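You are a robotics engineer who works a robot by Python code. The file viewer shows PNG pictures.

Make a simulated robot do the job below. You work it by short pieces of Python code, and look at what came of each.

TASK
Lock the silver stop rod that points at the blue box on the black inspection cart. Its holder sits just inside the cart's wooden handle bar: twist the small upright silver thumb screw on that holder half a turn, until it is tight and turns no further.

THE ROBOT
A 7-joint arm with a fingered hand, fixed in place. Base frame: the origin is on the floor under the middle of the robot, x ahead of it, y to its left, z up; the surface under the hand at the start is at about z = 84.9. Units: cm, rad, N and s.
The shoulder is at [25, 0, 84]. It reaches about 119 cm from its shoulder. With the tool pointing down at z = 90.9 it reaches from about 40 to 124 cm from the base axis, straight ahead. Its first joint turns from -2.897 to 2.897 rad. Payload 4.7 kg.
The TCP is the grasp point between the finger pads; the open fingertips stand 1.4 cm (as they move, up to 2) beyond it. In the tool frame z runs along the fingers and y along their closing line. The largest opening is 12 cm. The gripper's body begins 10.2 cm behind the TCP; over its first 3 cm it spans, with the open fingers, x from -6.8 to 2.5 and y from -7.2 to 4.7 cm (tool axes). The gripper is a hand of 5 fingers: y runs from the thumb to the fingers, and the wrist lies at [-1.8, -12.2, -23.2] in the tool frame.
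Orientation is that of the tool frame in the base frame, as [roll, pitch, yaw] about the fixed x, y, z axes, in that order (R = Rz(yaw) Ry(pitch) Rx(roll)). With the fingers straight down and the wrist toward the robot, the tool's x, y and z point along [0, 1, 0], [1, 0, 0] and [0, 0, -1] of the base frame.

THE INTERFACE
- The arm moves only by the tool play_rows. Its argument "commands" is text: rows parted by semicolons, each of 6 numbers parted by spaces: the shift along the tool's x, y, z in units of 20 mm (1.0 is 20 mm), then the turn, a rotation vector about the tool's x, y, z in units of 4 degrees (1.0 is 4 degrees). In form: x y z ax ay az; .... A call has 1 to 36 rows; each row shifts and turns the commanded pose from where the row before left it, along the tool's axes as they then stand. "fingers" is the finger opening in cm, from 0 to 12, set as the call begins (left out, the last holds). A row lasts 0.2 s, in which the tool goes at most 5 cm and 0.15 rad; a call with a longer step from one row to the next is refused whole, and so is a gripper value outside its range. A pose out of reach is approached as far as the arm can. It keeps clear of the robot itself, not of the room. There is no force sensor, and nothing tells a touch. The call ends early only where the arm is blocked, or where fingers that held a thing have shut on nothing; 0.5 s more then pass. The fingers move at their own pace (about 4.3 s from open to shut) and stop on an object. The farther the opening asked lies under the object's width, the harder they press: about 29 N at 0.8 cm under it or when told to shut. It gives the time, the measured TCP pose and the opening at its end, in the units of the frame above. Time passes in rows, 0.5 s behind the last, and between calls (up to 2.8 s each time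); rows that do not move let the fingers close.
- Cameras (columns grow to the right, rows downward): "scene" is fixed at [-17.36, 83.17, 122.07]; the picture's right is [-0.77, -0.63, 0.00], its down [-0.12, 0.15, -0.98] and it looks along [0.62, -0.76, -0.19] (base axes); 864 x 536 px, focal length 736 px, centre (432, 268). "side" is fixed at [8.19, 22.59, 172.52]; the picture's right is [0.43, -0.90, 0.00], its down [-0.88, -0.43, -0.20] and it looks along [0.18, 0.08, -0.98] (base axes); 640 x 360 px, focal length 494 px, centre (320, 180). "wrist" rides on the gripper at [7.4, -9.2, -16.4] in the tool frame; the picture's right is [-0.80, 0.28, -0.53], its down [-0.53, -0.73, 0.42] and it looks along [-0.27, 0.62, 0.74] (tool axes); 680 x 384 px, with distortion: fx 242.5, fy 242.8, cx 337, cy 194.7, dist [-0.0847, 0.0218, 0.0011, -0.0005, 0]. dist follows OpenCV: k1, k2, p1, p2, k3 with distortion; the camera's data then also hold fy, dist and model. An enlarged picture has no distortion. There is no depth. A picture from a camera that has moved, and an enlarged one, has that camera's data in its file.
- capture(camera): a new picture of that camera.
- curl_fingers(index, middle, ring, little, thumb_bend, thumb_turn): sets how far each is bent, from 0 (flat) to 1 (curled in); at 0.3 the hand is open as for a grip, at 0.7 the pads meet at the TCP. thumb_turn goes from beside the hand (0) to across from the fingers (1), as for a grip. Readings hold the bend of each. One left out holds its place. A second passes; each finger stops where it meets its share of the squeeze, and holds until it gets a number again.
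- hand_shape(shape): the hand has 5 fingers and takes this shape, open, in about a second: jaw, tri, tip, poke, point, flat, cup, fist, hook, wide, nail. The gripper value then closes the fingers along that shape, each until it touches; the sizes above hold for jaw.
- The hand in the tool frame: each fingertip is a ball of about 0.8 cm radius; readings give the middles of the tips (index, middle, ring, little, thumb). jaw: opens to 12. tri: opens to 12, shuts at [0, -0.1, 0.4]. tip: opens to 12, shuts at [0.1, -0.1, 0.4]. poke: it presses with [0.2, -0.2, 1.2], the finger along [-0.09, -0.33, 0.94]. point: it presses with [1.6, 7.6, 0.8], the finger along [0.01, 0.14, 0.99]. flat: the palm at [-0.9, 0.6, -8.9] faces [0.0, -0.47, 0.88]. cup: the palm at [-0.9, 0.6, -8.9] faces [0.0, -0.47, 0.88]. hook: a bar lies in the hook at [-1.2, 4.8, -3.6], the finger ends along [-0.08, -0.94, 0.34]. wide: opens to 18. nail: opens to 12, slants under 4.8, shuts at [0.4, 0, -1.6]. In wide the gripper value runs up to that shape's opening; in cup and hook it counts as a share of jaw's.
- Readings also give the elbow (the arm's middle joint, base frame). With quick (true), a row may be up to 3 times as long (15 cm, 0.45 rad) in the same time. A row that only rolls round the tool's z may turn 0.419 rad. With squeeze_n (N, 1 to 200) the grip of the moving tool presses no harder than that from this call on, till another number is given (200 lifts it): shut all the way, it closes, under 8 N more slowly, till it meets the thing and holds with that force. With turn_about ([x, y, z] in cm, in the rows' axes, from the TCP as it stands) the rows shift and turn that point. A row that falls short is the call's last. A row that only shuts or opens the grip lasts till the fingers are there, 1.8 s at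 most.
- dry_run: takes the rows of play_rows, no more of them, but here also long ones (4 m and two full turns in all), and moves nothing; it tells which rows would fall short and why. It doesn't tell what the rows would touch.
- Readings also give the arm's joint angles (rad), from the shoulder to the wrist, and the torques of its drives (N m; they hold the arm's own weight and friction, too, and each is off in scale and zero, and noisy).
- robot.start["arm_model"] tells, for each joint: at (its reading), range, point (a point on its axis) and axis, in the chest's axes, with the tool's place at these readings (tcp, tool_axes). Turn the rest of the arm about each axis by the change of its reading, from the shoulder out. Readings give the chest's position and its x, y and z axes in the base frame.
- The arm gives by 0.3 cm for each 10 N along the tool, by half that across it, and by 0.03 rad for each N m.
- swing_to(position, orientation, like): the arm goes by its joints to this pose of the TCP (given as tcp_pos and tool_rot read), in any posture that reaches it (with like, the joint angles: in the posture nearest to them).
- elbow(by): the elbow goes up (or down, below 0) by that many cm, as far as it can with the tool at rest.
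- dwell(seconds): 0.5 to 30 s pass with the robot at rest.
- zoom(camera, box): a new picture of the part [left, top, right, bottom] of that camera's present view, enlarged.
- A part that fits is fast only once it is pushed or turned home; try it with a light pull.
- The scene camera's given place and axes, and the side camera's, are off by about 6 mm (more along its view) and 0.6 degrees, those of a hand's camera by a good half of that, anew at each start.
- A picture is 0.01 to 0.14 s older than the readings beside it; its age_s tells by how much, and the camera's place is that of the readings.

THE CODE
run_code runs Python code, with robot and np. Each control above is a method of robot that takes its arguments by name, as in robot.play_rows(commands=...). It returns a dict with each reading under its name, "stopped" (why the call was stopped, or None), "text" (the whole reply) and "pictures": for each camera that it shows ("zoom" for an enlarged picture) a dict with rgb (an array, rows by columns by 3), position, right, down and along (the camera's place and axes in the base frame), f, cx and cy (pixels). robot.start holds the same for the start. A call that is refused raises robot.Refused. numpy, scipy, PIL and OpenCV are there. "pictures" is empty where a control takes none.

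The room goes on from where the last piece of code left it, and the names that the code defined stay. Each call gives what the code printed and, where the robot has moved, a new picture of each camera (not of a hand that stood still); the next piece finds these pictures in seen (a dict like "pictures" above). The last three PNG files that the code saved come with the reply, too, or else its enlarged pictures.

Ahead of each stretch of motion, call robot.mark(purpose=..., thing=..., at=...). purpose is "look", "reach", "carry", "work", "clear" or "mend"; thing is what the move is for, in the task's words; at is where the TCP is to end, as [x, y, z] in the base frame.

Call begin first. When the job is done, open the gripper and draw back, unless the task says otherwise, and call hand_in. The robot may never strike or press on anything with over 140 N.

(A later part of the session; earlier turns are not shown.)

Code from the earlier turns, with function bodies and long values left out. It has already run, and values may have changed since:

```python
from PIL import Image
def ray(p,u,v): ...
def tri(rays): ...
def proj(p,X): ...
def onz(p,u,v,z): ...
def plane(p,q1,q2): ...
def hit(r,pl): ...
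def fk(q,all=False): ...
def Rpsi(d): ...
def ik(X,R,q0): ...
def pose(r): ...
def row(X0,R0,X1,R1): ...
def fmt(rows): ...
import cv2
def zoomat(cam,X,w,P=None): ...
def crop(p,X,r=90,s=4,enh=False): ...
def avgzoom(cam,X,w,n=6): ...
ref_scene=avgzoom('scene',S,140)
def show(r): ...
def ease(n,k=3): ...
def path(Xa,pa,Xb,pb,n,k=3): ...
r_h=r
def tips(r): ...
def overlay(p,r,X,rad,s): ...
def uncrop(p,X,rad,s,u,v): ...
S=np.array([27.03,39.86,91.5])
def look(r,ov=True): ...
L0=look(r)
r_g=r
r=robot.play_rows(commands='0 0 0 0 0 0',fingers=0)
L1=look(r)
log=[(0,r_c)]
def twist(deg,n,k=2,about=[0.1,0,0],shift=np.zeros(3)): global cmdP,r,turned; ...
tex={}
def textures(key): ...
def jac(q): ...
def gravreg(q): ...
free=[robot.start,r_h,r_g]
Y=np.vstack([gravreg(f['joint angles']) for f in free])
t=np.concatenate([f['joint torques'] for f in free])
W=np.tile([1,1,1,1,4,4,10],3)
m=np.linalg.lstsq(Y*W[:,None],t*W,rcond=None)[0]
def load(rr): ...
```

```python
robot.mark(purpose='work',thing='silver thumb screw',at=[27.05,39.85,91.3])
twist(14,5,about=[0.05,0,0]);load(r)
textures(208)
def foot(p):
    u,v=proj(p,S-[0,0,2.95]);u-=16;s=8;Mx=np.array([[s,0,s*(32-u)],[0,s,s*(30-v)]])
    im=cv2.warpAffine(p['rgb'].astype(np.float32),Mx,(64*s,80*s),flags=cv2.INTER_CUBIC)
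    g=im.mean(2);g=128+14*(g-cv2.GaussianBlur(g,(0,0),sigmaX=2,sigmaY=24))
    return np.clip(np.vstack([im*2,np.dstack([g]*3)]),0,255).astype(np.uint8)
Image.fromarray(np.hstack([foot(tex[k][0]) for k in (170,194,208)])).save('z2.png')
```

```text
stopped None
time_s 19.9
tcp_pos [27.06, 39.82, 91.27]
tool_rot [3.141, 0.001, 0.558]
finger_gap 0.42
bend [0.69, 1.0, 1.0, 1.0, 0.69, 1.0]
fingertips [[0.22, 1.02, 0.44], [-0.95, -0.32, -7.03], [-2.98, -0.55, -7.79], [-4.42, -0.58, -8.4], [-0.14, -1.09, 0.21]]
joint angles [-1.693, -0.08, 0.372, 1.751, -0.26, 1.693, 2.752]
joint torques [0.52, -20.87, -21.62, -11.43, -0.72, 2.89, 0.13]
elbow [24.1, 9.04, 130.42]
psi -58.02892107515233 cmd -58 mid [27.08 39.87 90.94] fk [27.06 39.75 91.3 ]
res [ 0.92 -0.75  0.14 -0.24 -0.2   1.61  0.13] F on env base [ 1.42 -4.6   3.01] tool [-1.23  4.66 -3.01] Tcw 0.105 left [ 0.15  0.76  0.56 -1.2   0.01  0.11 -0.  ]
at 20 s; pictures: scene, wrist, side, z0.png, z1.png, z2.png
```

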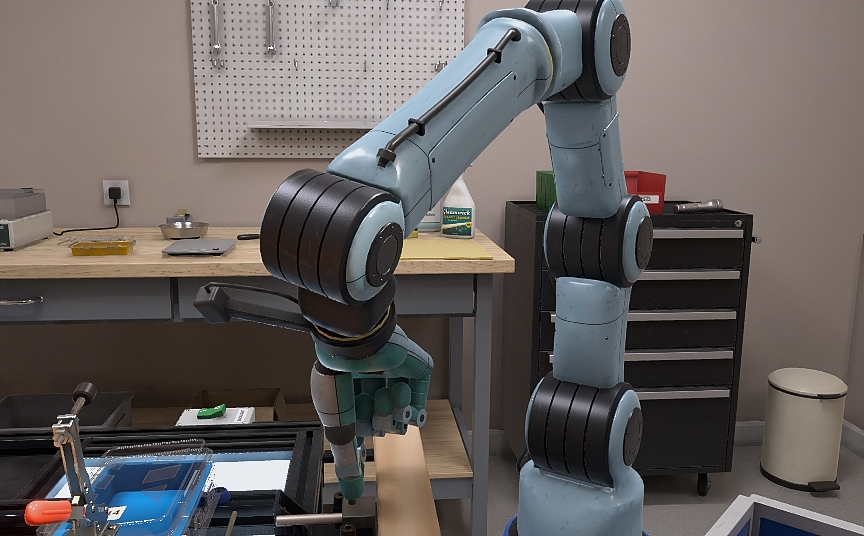

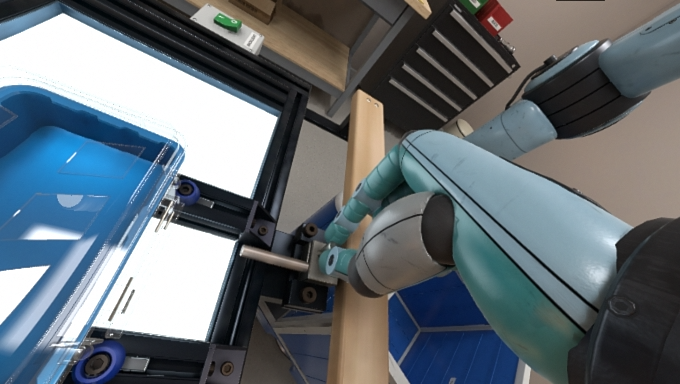

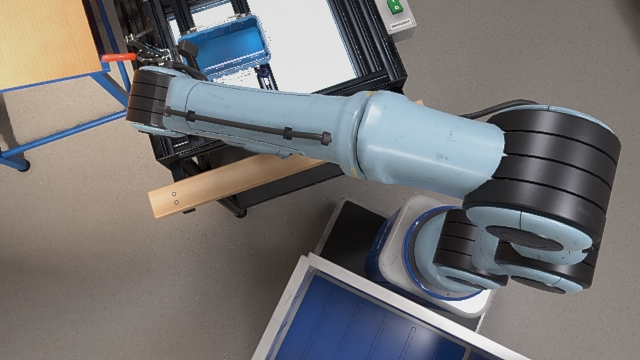

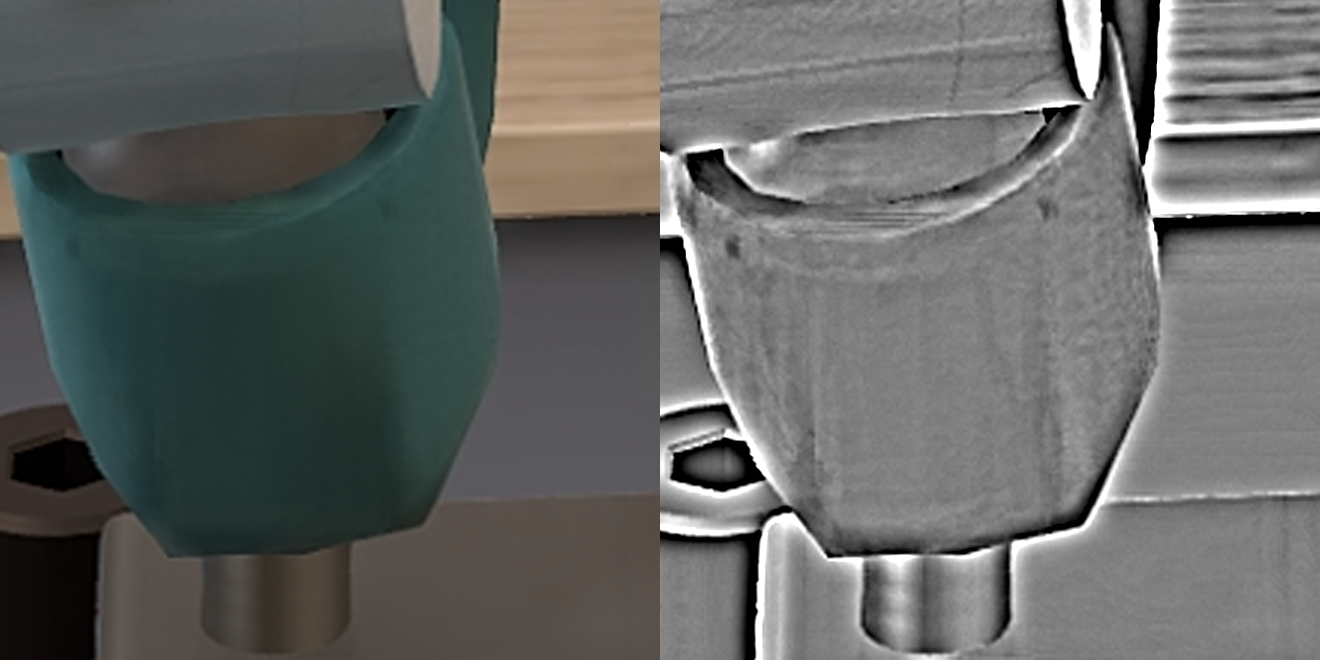

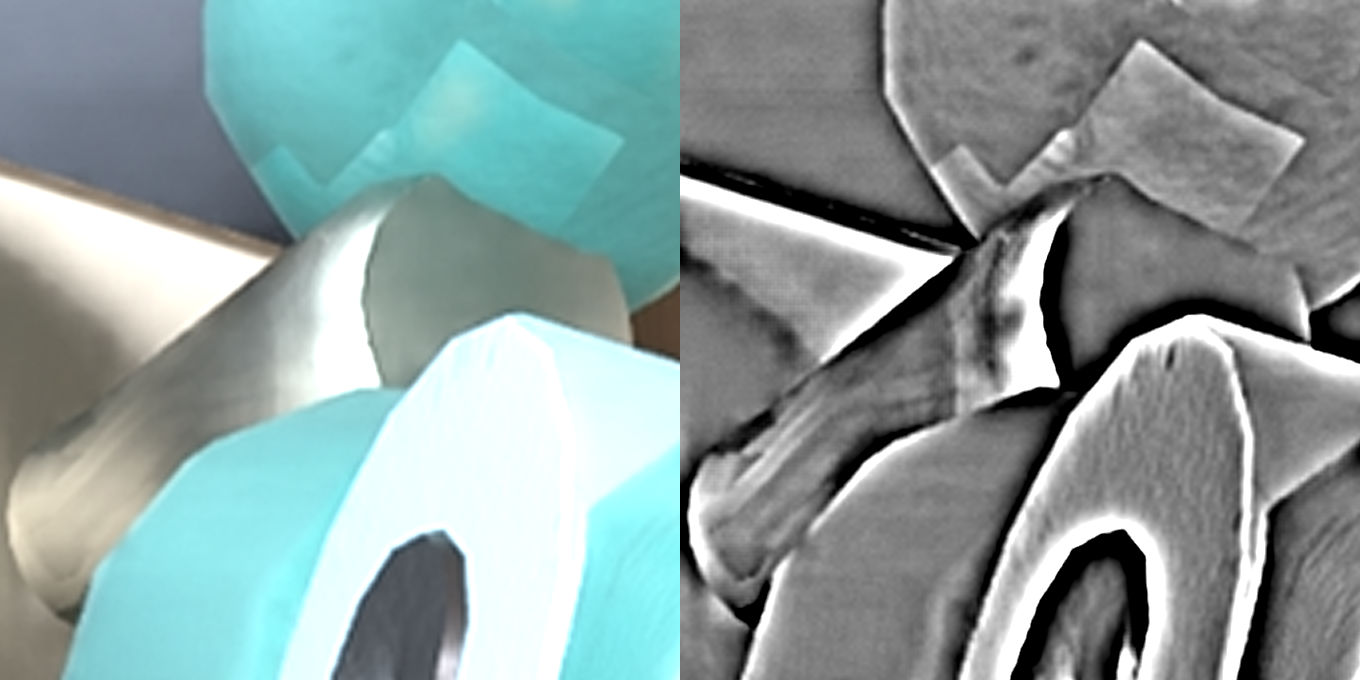

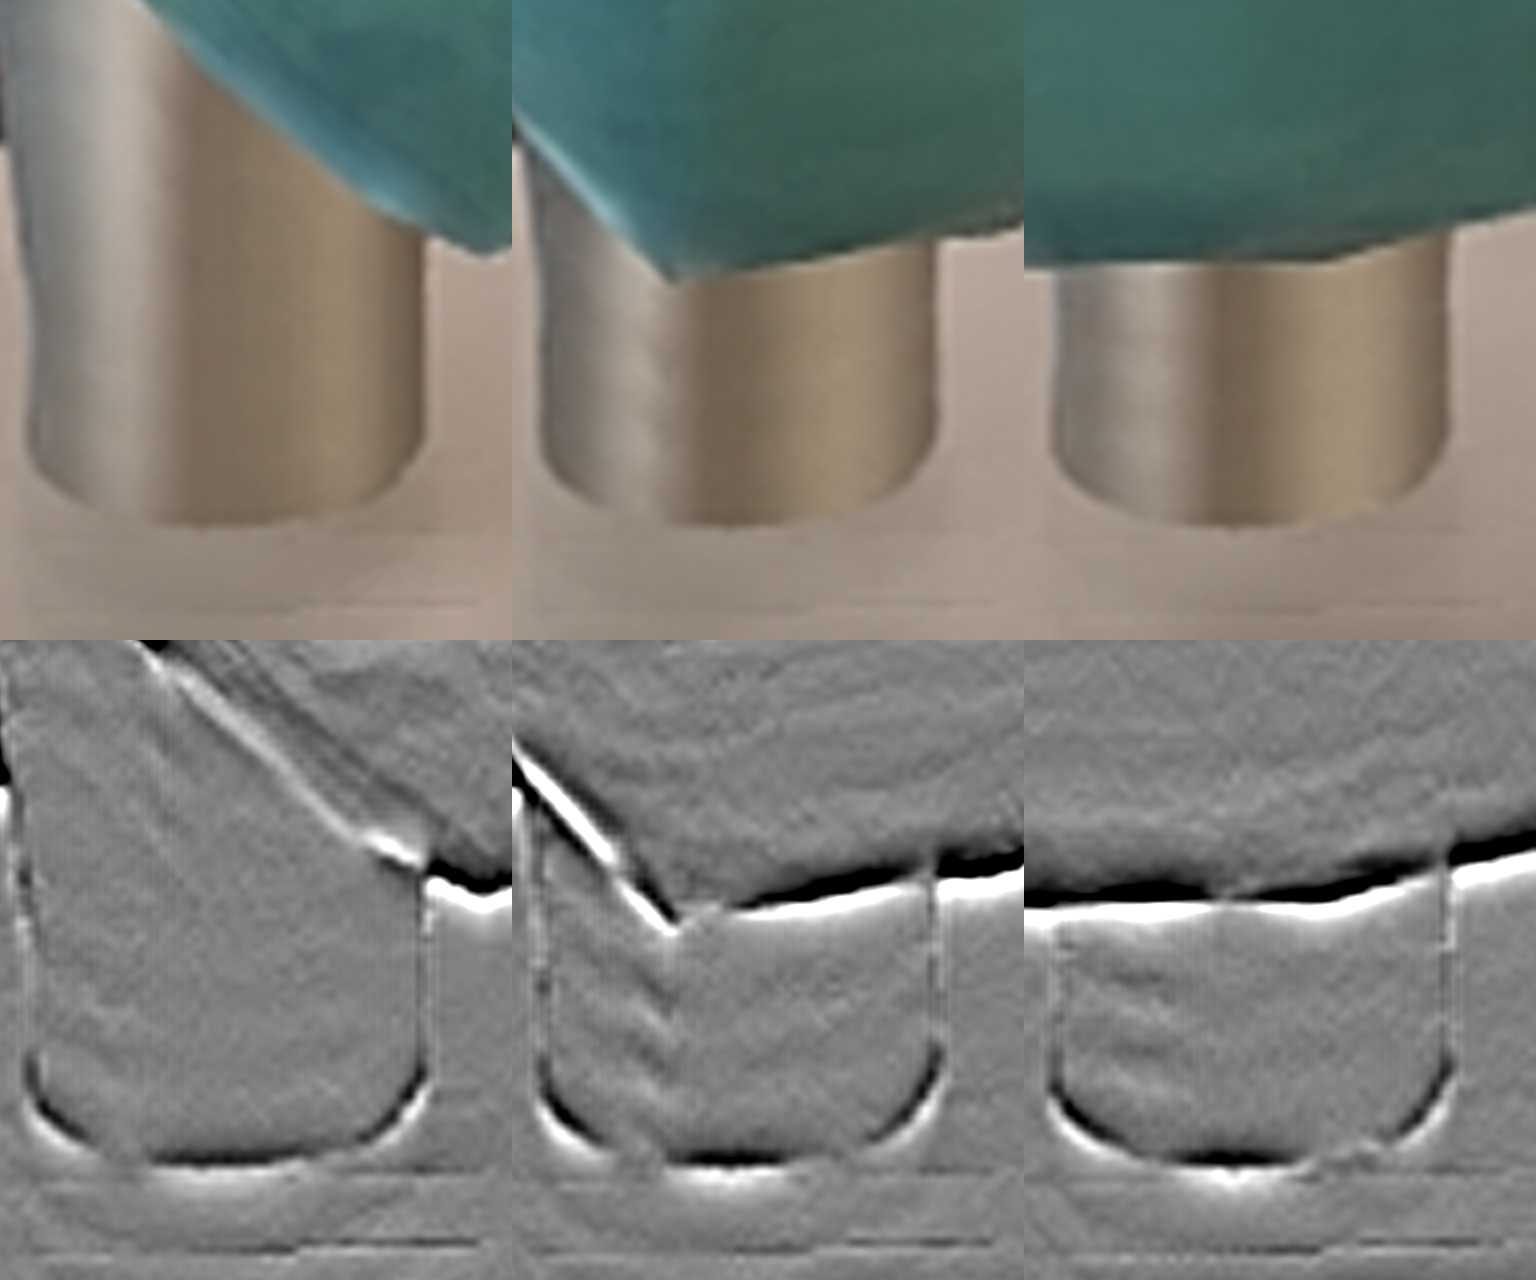

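```python
from scipy.ndimage import map_coordinates,gaussian_filter
def projN(p,X):
    d=X-p['position'];z=d@p['along'];return np.stack([p['cx']+p['f']*(d@p['right'])/z,p['cy']+p['f']*(d@p['down'])/z],-1)
def rad(h): return np.interp(h,[0,0.2,2.3,2.7],[0.5,0.555,0.37,0.37])
def fitoff(p,o0,rng=5):
    a=np.linspace(0,2*np.pi,120,endpoint=False);c=np.c_[np.cos(a),np.sin(a),0*a]
    ui=projN(p,S+0.485*c);uo=projN(p,S+0.515*c);im=np.log(p['rgb'].astype(float)+10)
    best=None
    for du in np.arange(-rng,rng+.1,.5):
        for dv in np.arange(-rng,rng+.1,.5):
            o=o0+[du,dv]
            sm=lambda u:np.stack([map_coordinates(im[...,k],(u+o)[:,::-1].T,order=1) for k in range(3)],1)
            sc=np.minimum(np.linalg.norm(sm(ui)-sm(uo),axis=1),0.2).sum()
            if best is None or sc>best[0]: best=(sc,o)
    return best[1]
def unwrap(p,off,az0,span=90,hmax=2.6):
    az=np.radians(az0+np.arange(-span,span,0.5));h=np.arange(0,hmax,0.005)
    A,Hh=np.meshgrid(az,h);Rr=rad(Hh)
    uv=projN(p,S+np.stack([Rr*np.cos(A),Rr*np.sin(A),-Hh],-1))+off
    return cv2.remap(p['rgb'].astype(np.float32),uv[...,0].astype(np.float32),uv[...,1].astype(np.float32),cv2.INTER_CUBIC)
def camaz(p): d=p['position']-S;return np.degrees(np.arctan2(d[1],d[0]))
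ims={}
c0={90:(489,255),170:(458,316),194:(461,314),208:(500,314)}
p=L0[1];o=np.array(uncrop(p,S-[0,0,0.4],190,2,430,358))-proj(p,S);ims[0]=(p,fitoff(p,o))
for k,c in c0.items():
    p=tex[k][1];o=np.array(uncrop(p,S-[0,0,0.9],85,4,*c))-proj(p,S);ims[k]=(p,fitoff(p,o));print(k,o,ims[k][1],camaz(p))
def enh(u,g=900,s=14):
    l=np.log(u.mean(2)+5);return np.dstack([128+g*(l-gaussian_filter(l,s))]*3)
U={k:unwrap(p,o,camaz(p)) for k,(p,o) in ims.items()}
Image.fromarray(np.clip(np.vstack([np.hstack([u*130/np.median(u) for u in U.values()]),np.hstack([enh(u) for u in U.values()])]),0,255).astype(np.uint8)).save('z0.png')
```

```text
90 [-0.56 -1.48] [0.44 3.02] -158.5135971234034
170 [-7.95 14.15] [-7.95 18.65] 122.05157291642358
194 [-7.23 13.2 ] [-7.23 16.7 ] 97.79560202061593
208 [ 2.75 13.18] [ 2.75 17.18] 83.91925906718302
at 20 s; pictures: z0.png
```

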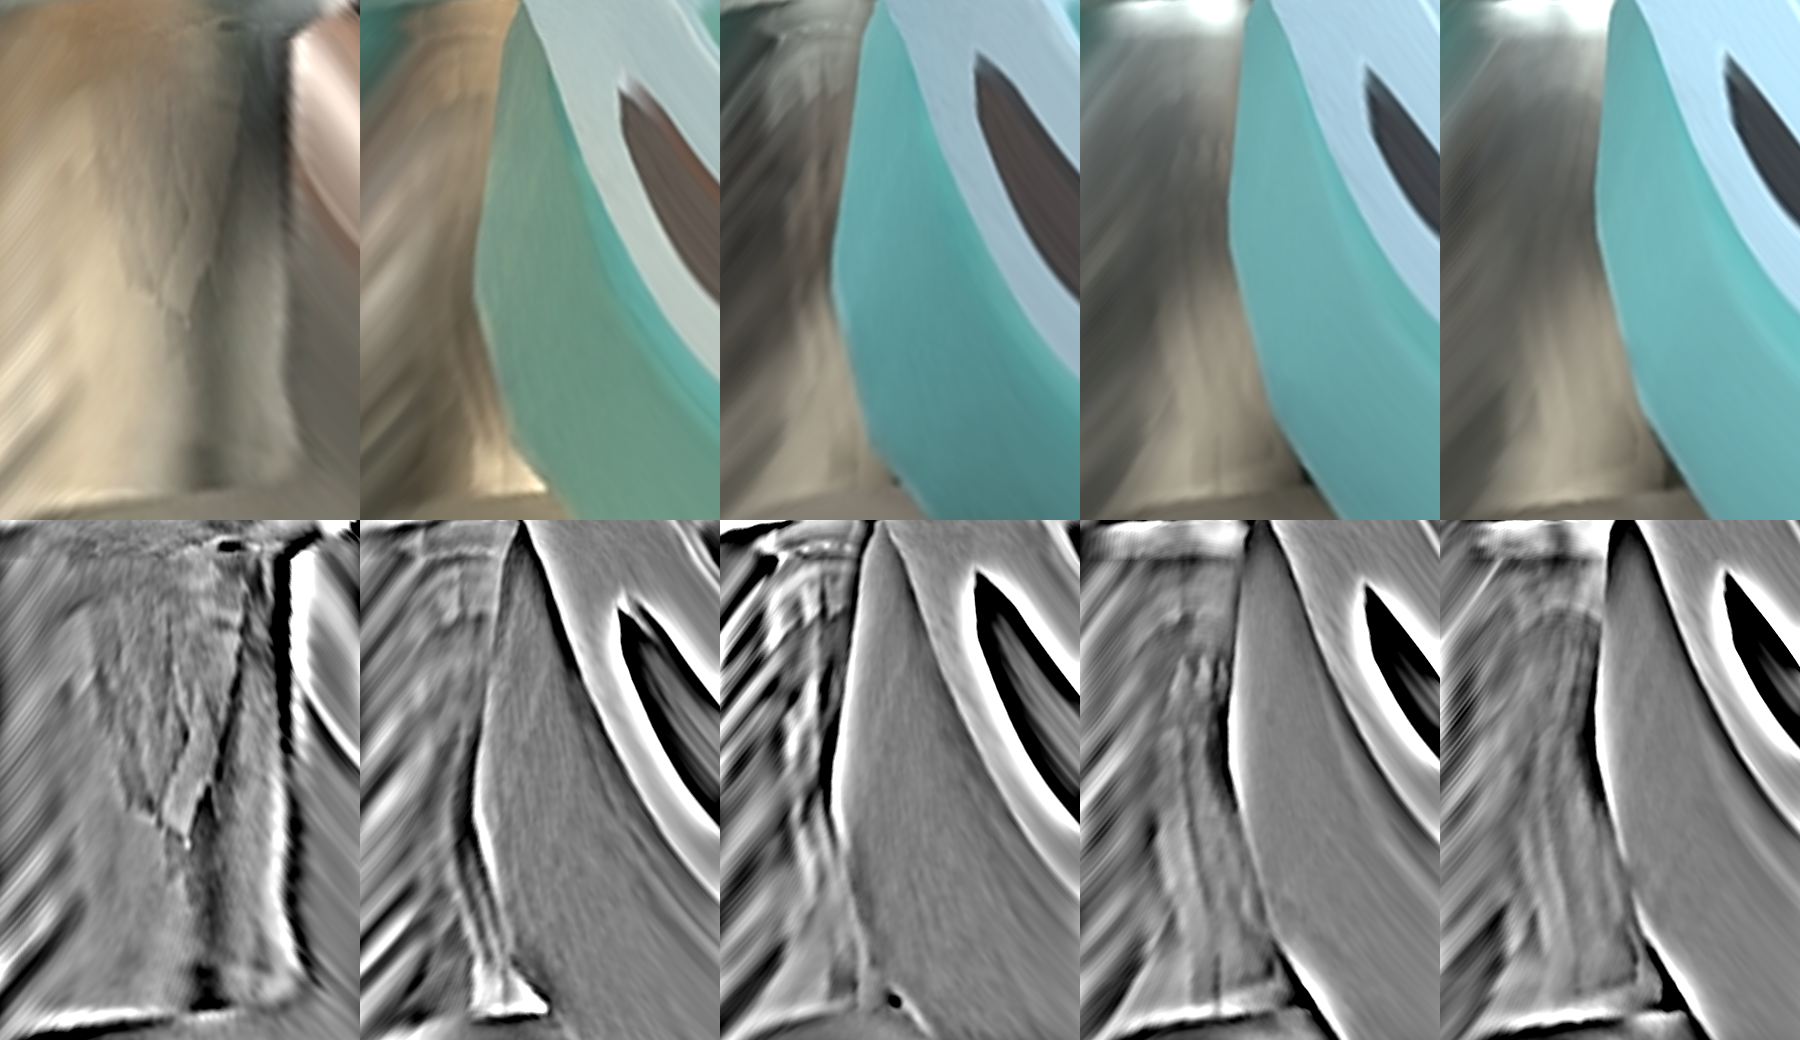

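```python
def band(p,off,az_lo,az_hi,rot=0,hmax=0.6):
    az=np.radians(np.arange(az_lo,az_hi,0.125)-rot);h=np.arange(-0.05,hmax,0.004)
    A,Hh=np.meshgrid(az,h);Rr=rad(Hh)
    uv=projN(p,S+np.stack([Rr*np.cos(A),Rr*np.sin(A),-Hh],-1))+off
    u=cv2.remap(p['rgb'].astype(np.float32),uv[...,0].astype(np.float32),uv[...,1].astype(np.float32),cv2.INTER_CUBIC)
    l=np.log(u.mean(2)+5);e=128+1300*(l-gaussian_filter(l,(4,30)))
    e[np.cos(A-np.radians(camaz(p)))<0.2]=128
    im=np.clip(np.dstack([e]*3),0,255).astype(np.uint8).copy()
    for a in range(int(np.ceil(az_lo/10)*10),az_hi,10):
        x=int((a-az_lo)*8);cv2.line(im,(x,150),(x,162),(255,0,0),1);cv2.putText(im,str(a),(x+2,160),0,0.35,(255,0,0))
    return im
os_=fitoff(ref_scene,np.array(uncrop(ref_scene,np.array([27.15,39.8,89.7]),110,3,279,143))-proj(ref_scene,S))
print(os_,camaz(ref_scene))
B=[band(tex[90][0],os_,10,170,rot=-80),band(*ims[90],10,170,rot=-80),band(*ims[0],10,170,rot=-170),band(*ims[170],10,170),band(*ims[194],10,170),band(*ims[208],10,170)]
Image.fromarray(np.vstack(B)).save('z0.png')
# fingertips in the hand camera's own frame
def camframe(p):
    xs=np.linspace(-0.10,0.08,540);ys=np.linspace(0.10,0.34,720);X,Y=np.meshgrid(xs,ys)
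    return cv2.remap(p['rgb'].astype(np.float32),(p['cx']+p['f']*X).astype(np.float32),(p['cy']+p['f']*Y).astype(np.float32),cv2.INTER_CUBIC)
F=[camframe(L1[1])]+[camframe(tex[k][1]) for k in (90,170,194,208)]
o=np.clip(np.hstack([f[80:640,90:470]*1.3 for f in F]),0,255).astype(np.uint8)
Image.fromarray(o).save('z1.png')
```

```text
[-17.9   47.28] 135.70554520080245
at 20 s; pictures: z0.png, z1.png
```

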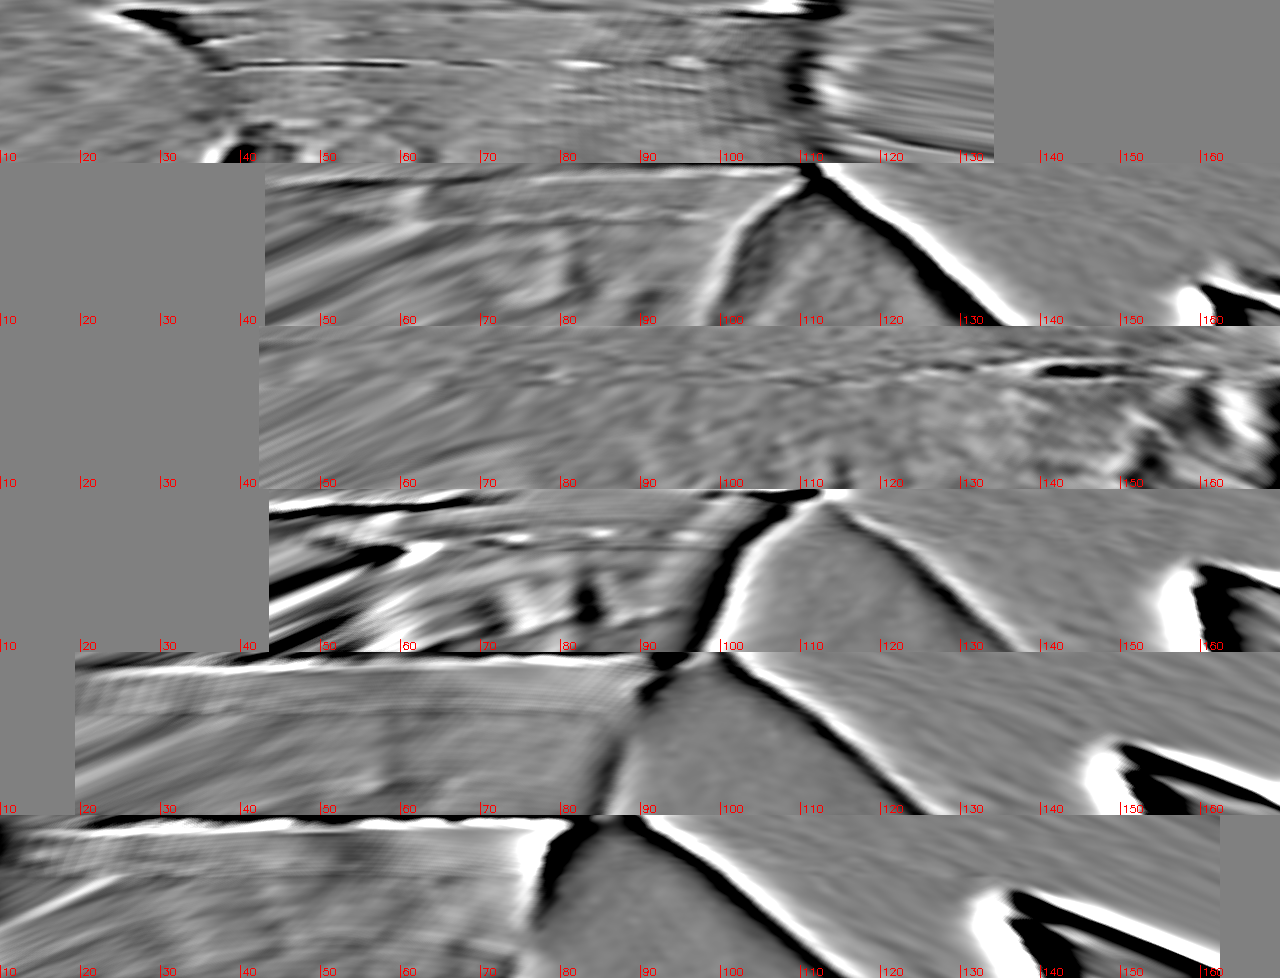

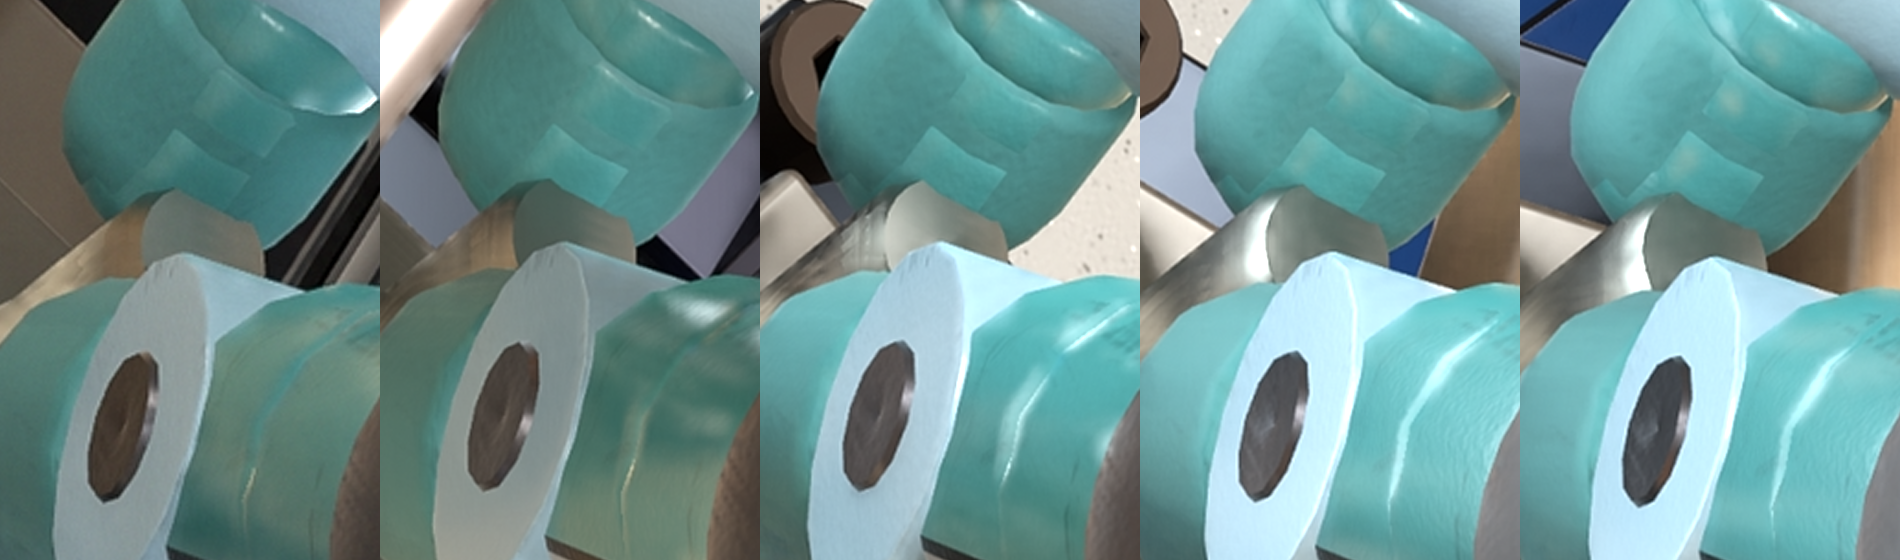

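```python
robot.mark(purpose='work',thing='silver thumb screw',at=[27.05,39.85,91.3])
twist(13,5,about=[0.05,0,0]);load(r)
textures(221)
F=[camframe(tex[k][1]) for k in (170,194,208,221)]
Image.fromarray(np.clip(np.hstack([f[80:640,90:470]*1.3 for f in F]),0,255).astype(np.uint8)).save('z0.png')
def match(a,b,box):
    x0,y0,x1,y1=box
    g=lambda f:(lambda l:np.hypot(cv2.Sobel(l,-1,1,0),cv2.Sobel(l,-1,0,1)))(cv2.GaussianBlur(np.log(f.mean(2).clip(1)+5).astype(np.float32),(0,0),1.5))
    m_=cv2.matchTemplate(g(b)[y0-30:y1+30,x0-30:x1+30],g(a)[y0:y1,x0:x1],cv2.TM_CCOEFF_NORMED)
    y,x=np.unravel_index(m_.argmax(),m_.shape);return int(x-30),int(y-30)
for k,f in zip((170,194,208,221),F): print(k,'thumb',match(F[0],f,(160,410,260,580)),'index',match(F[0],f,(230,195,345,260)))
Image.fromarray(np.hstack([foot(tex[k][0]) for k in (194,208,221)])).save('z2.png')
```

```text
stopped None
time_s 21.3
tcp_pos [26.76, 39.75, 91.49]
tool_rot [3.137, 0.0, 0.337]
finger_gap 0.43
bend [0.7, 1.0, 1.0, 1.0, 0.69, 1.0]
fingertips [[0.17, 0.83, 0.36], [-0.95, -0.32, -7.03], [-2.98, -0.55, -7.79], [-4.42, -0.58, -8.4], [-0.08, -1.17, 0.26]]
joint angles [-1.649, -0.052, 0.368, 1.719, -0.155, 1.737, 2.906]
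joint torques [3.55, -21.46, -22.72, -12.7, -2.85, 2.24, 0.67]
elbow [24.16, 10.14, 130.23]
psi -70.69132230409126 cmd -71 mid [26.75 39.92 91.18] fk [26.79 39.68 91.43]
res [ 3.95 -0.31 -0.5  -1.55 -2.54  0.89  0.67] F on env base [ 9.71 -0.78  3.1 ] tool [ 8.91  3.96 -3.09] Tcw 0.226 left [-0.15  1.02  0.5  -1.24 -0.01  0.13 -0.  ]
170 thumb (0, 0) index (0, 0)
194 thumb (15, 10) index (-1, 1)
208 thumb (18, 16) index (-3, 4)
221 thumb (9, 7) index (6, 11)
at 21 s; pictures: scene, wrist, side, z1.png, z0.png, z2.png
```

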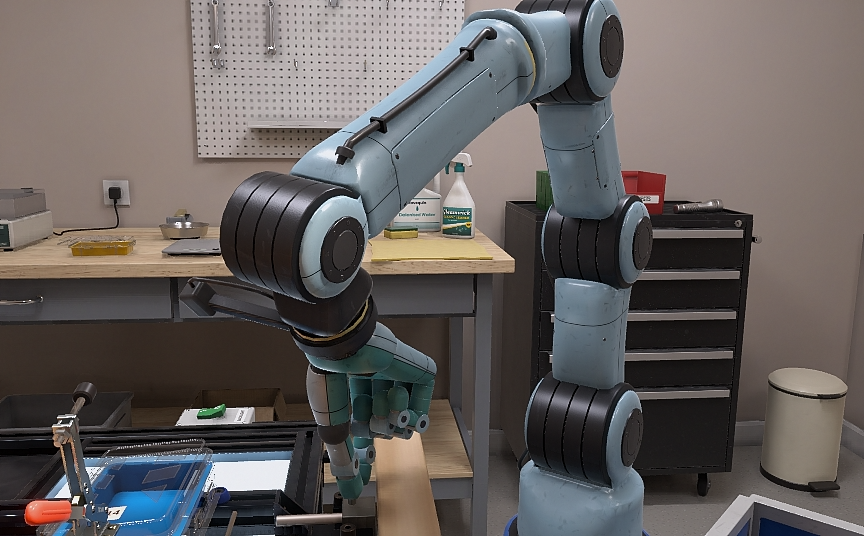

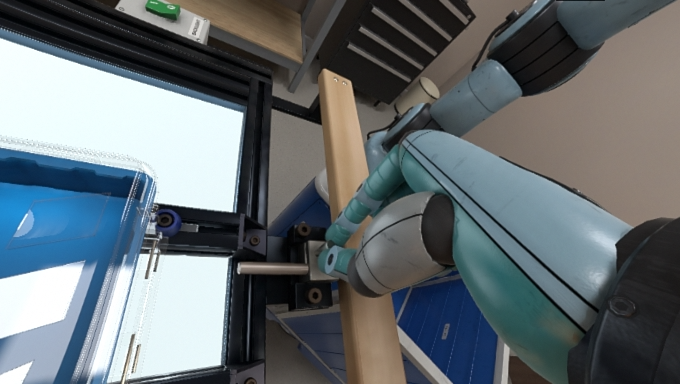

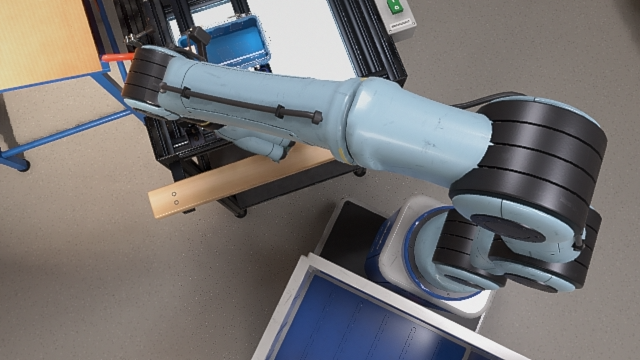

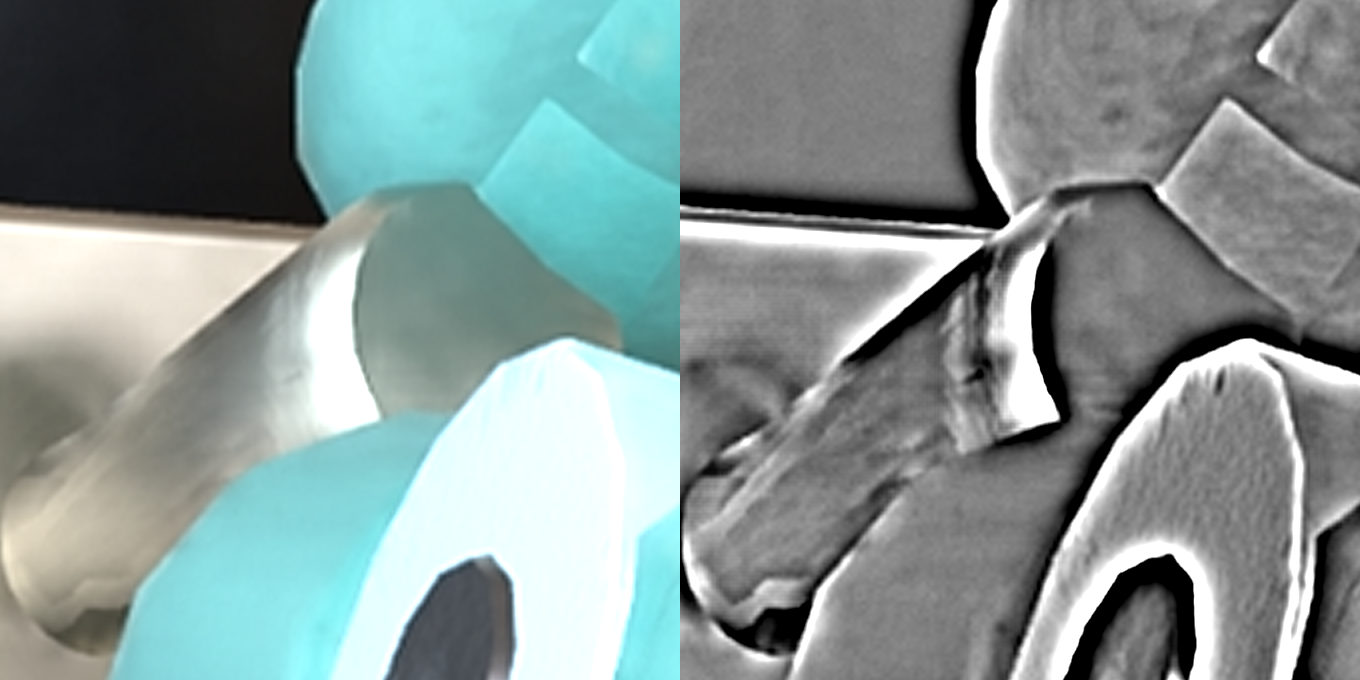

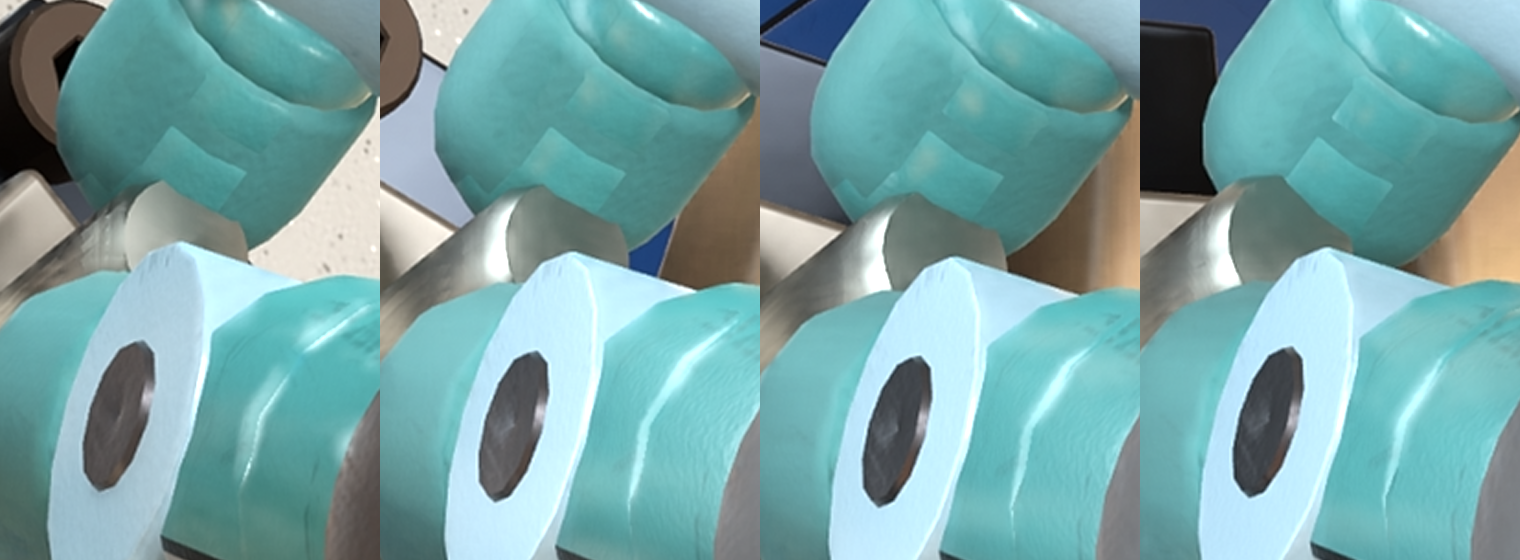

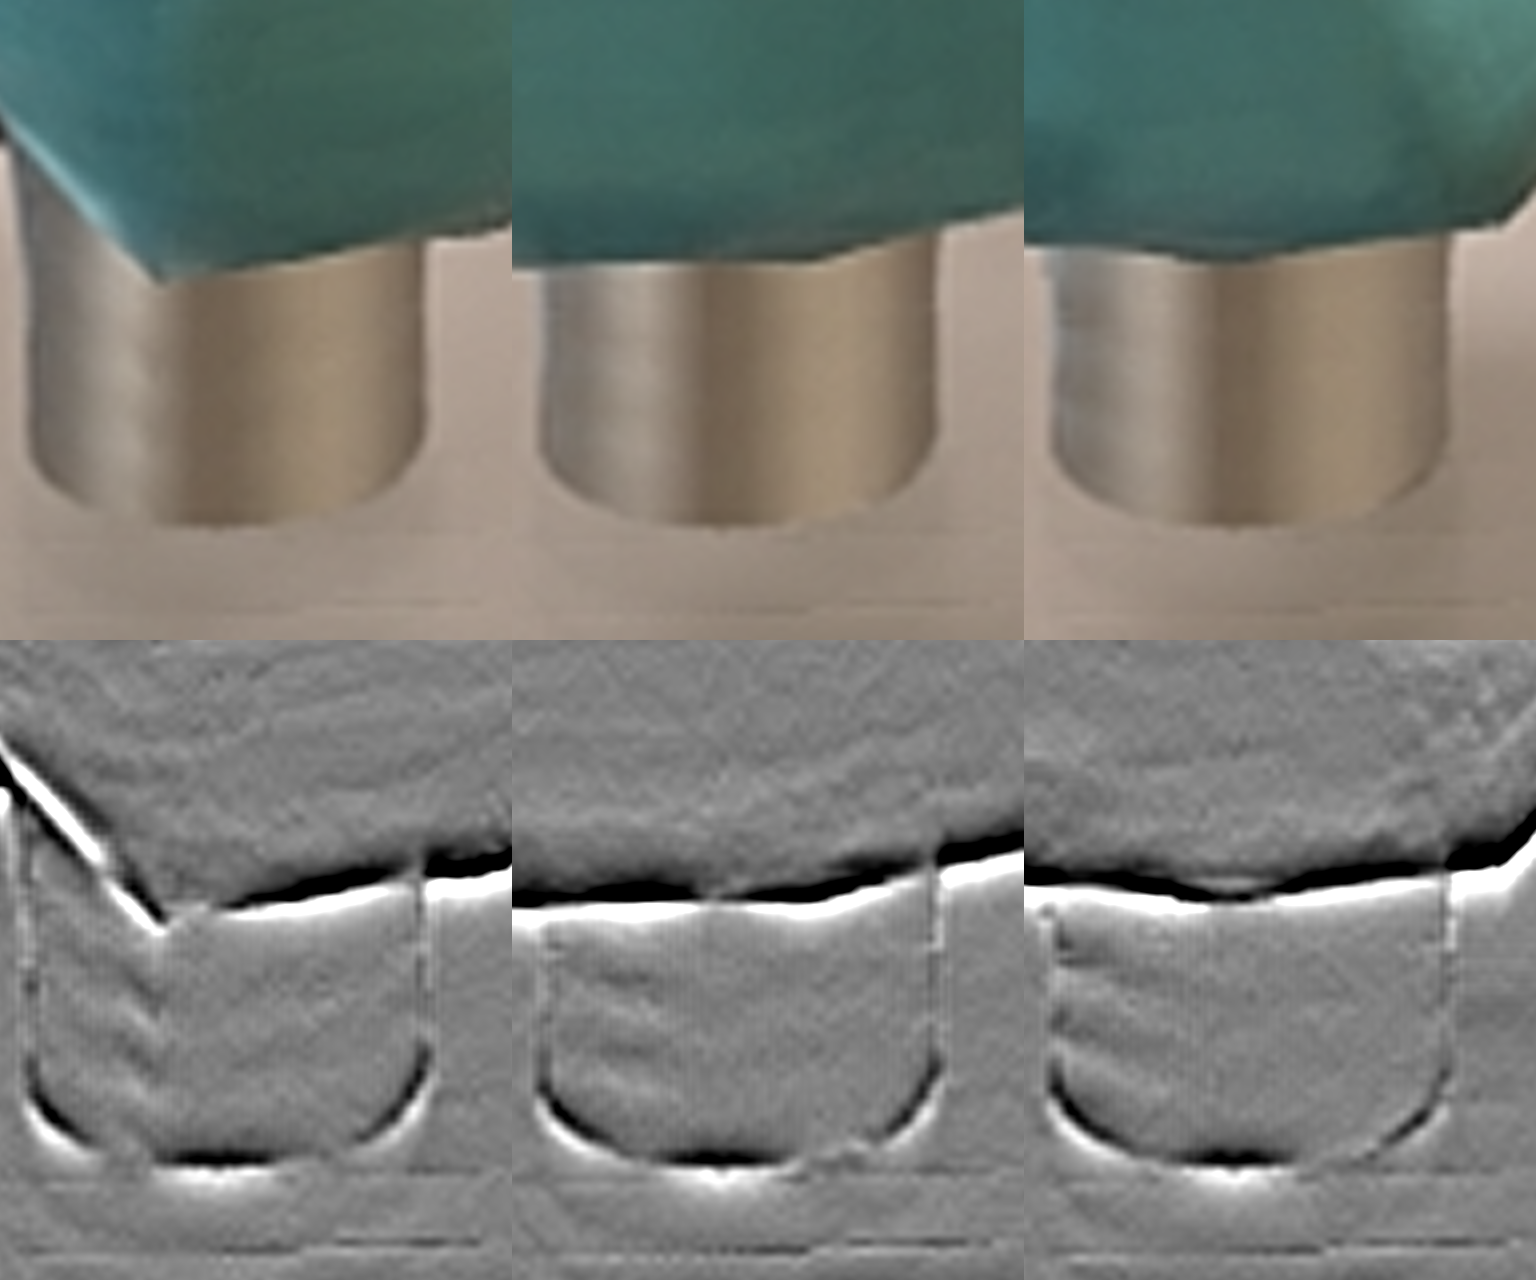

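```python
p=tex[221][1];o=np.array(uncrop(p,S-[0,0,0.9],85,4,488,332))-proj(p,S);ims[221]=(p,fitoff(p,o));print(o,ims[221][1],camaz(p))
B=[band(*ims[k],0,140,hmax=0.6) for k in (170,194,208,221)]
Image.fromarray(np.vstack(B)).save('z0.png')
def footband(p,off,h0=1.6,h1=2.65,lo_=50,hi_=220,g=2500):
    az=np.radians(np.arange(lo_,hi_,0.2));h=np.arange(h0,h1,0.005)
    A,Hh=np.meshgrid(az,h);Rr=rad(Hh)
    uv=projN(p,S+np.stack([Rr*np.cos(A),Rr*np.sin(A),-Hh],-1))+off
    u=cv2.remap(p['rgb'].astype(np.float32),uv[...,0].astype(np.float32),uv[...,1].astype(np.float32),cv2.INTER_CUBIC)
    l=np.log(u.mean(2)+5);e=128+g*(gaussian_filter(l,(1.5,6))-gaussian_filter(l,(12,6)))
    im=np.clip(np.hstack([np.dstack([e]*3),u*2]),0,255).astype(np.uint8).copy()
    for a in range(lo_,hi_,10):
        x=int((a-lo_)*5);cv2.line(im,(x,0),(x,10),(255,0,0),1);cv2.putText(im,str(a),(x+2,10),0,0.35,(255,0,0))
    return im
Image.fromarray(np.vstack([footband(ref_scene,os_)]+[footband(tex[k][0],os_) for k in (90,170,194,208,221)])).save('z1.png')
```

```text
[-0.06 18.27] [ 0.44 20.77] 72.2965793790172
at 21 s; pictures: z0.png, z1.png
```

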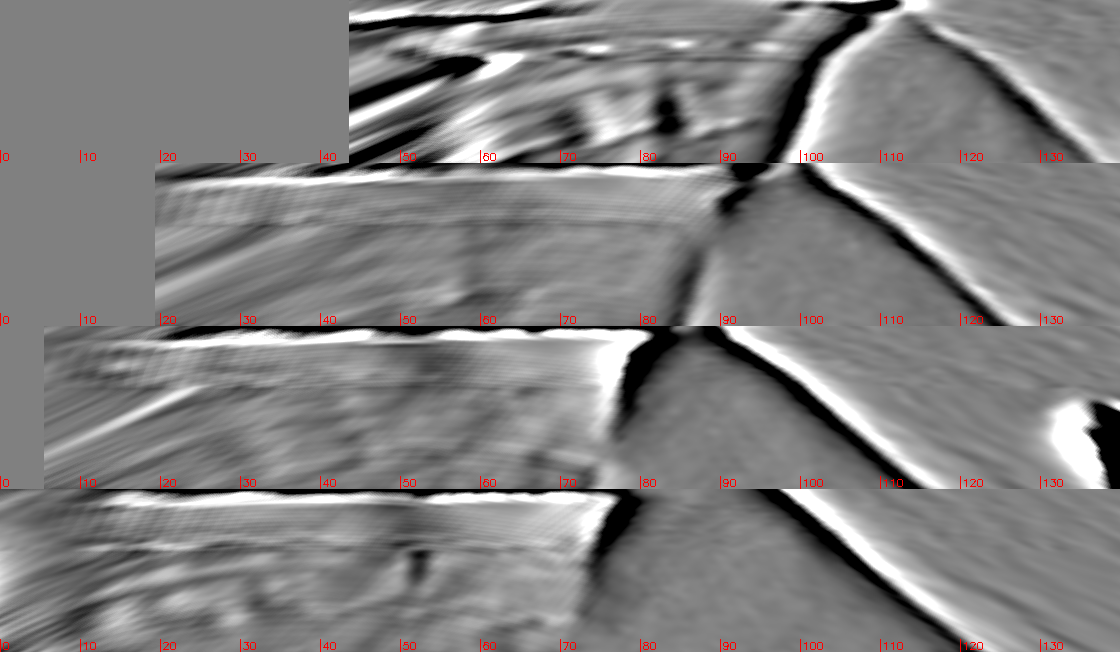

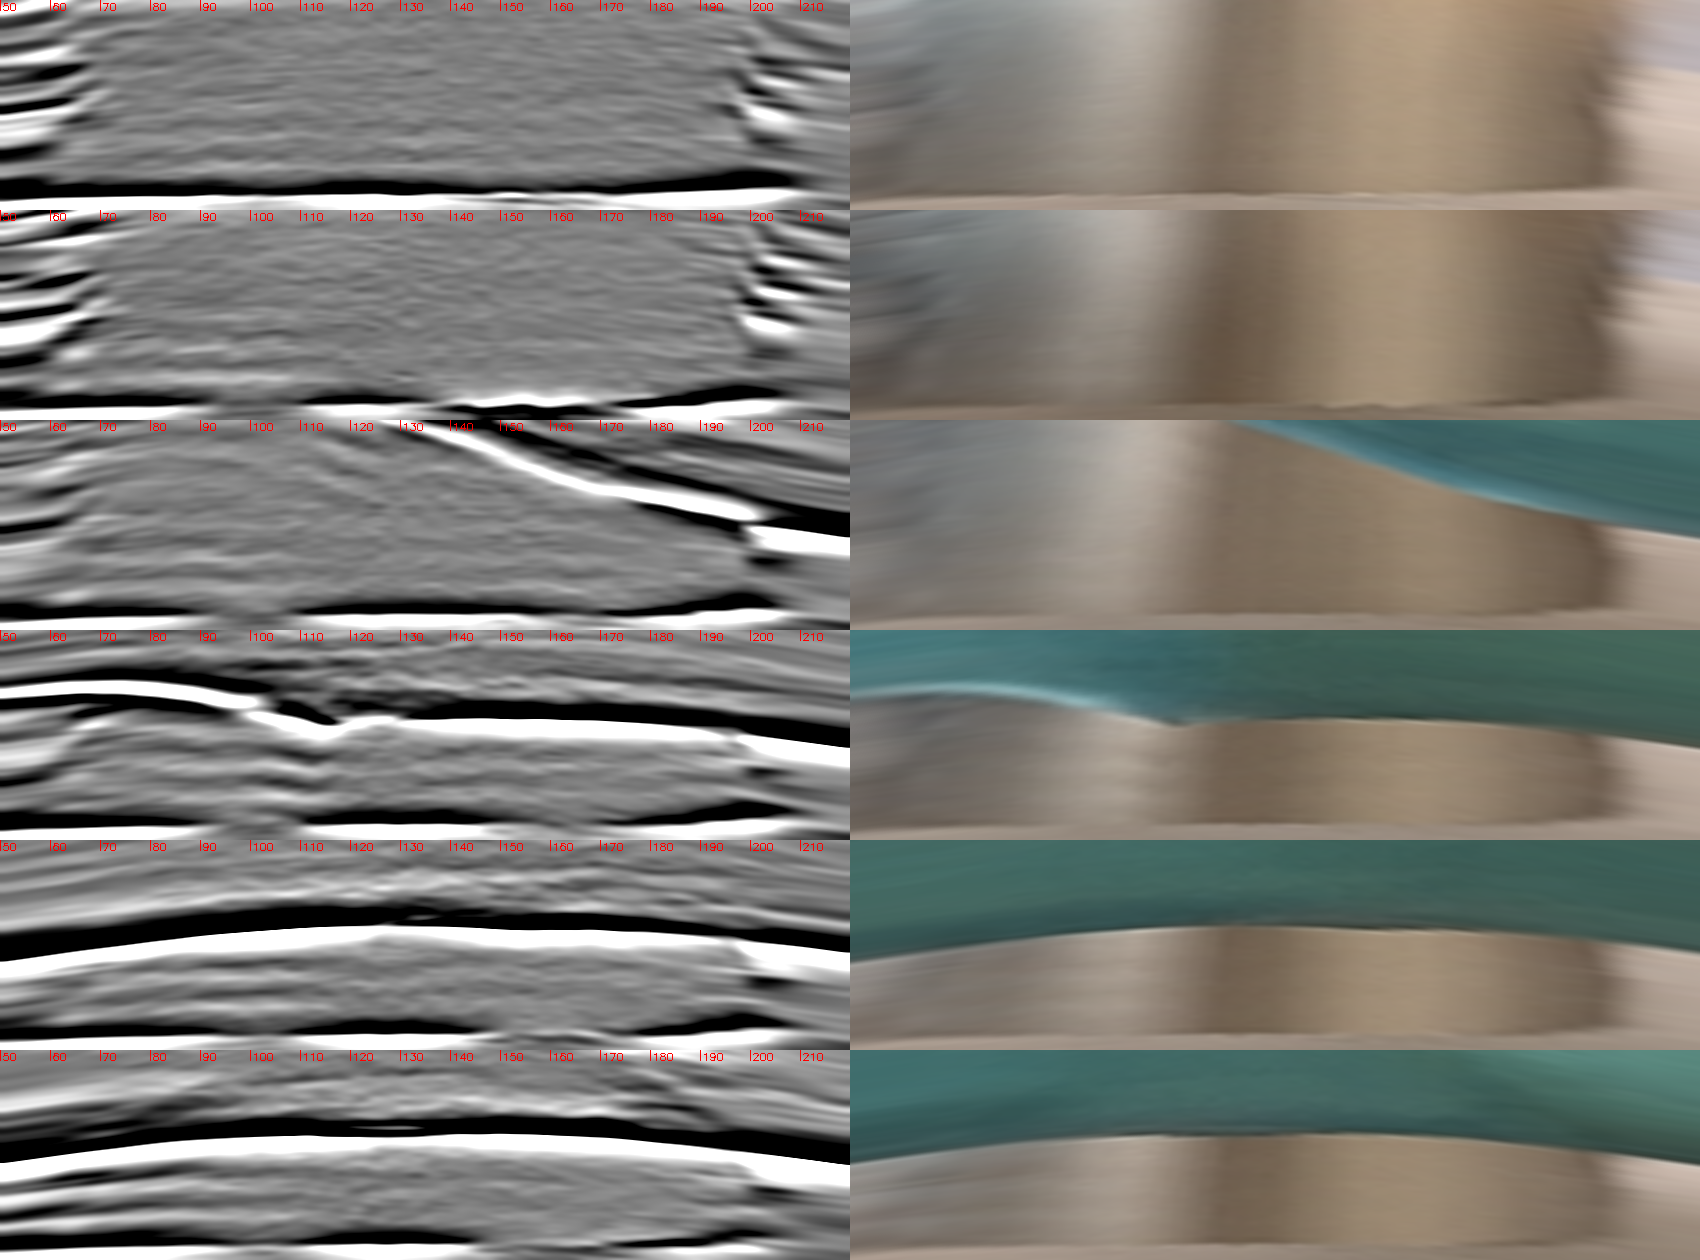

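```python
up=[[0,0,0,0,0,0]]*3+[[0,0,-6*w,0,0,0] for w in np.diff(ease(8,3))]
print(robot.dry_run(commands=fmt(up))['text'])
robot.mark(purpose='clear',thing='silver thumb screw',at=[26.85,39.75,103.4])
r=robot.play_rows(commands='-0.09 0 -0.03 0 0 0');show(r);load(r)
pre=zoomat('wrist',S-[0,0,0.7],100)
r=robot.play_rows(commands=fmt(up),fingers=4.0);show(r)
end_scene=avgzoom('scene',np.array([27.15,39.8,90.8]),140)
Xo=np.array([27.15,39.8,89.7])
Image.fromarray(np.vstack([np.hstack([crop(p,Xo,110,3),crop(p,Xo,110,3,True)]) for p in (ref_scene,end_scene)])).save('z0.png')
Image.fromarray(np.clip(np.hstack([camframe(p)[80:640,90:470]*1.3 for p in (tex[208][1],tex[221][1],pre)]),0,255).astype(np.uint8)).save('z1.png')
end_wr=avgzoom('wrist',S,100)
Image.fromarray(np.hstack([crop(end_wr,S,70,5),crop(end_wr,S,70,5,True)])).save('z2.png')
```

```text
every row is in reach
fingertips at the last pose, as now bent (base frame): [[27.4, 39.0, 102.9], [25.9, 39.8, 110.3], [24.0, 39.3, 111.1], [22.6, 38.9, 111.7], [26.5, 40.8, 103.0]]
stopped None
time_s 21.5
tcp_pos [26.75, 39.75, 91.49]
tool_rot [3.137, 0.001, 0.337]
finger_gap 0.43
bend [0.7, 1.0, 1.0, 1.0, 0.69, 1.0]
fingertips [[0.17, 0.83, 0.36], [-0.95, -0.32, -7.03], [-2.98, -0.55, -7.79], [-4.42, -0.58, -8.4], [-0.08, -1.17, 0.26]]
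joint angles [-1.648, -0.052, 0.368, 1.719, -0.155, 1.737, 2.906]
joint torques [2.43, -22.28, -22.52, -12.44, -2.71, 2.25, 0.68]
elbow [24.16, 10.14, 130.23]
res [ 2.83 -1.13 -0.3  -1.29 -2.4   0.9   0.68] F on env base [ 8.96 -0.89  3.47] tool [ 8.16  3.82 -3.46] Tcw 0.268 left [-1.02  0.35  0.84 -0.9  -0.08  0.08  0.01]
stopped None
time_s 26.0
tcp_pos [26.77, 39.8, 103.51]
tool_rot [3.14, 0.0, 0.334]
finger_gap 4.2
bend [0.56, 0.93, 0.95, 0.96, 0.56, 1.0]
fingertips [[-0.03, 2.9, 0.52], [-1.03, -0.44, -5.62], [-3.03, -0.85, -6.6], [-4.45, -1.0, -7.43], [-0.02, -2.97, 0.28]]
joint angles [-1.648, -0.051, 0.25, 1.58, -0.168, 1.99, 2.866]
joint torques [-0.72, -18.46, -19.4, -12.34, -0.46, 1.18, 0.07]
elbow [24.53, 7.78, 131.27]
at 26 s; pictures: scene, wrist, side, z0.png, z1.png, z2.png
```

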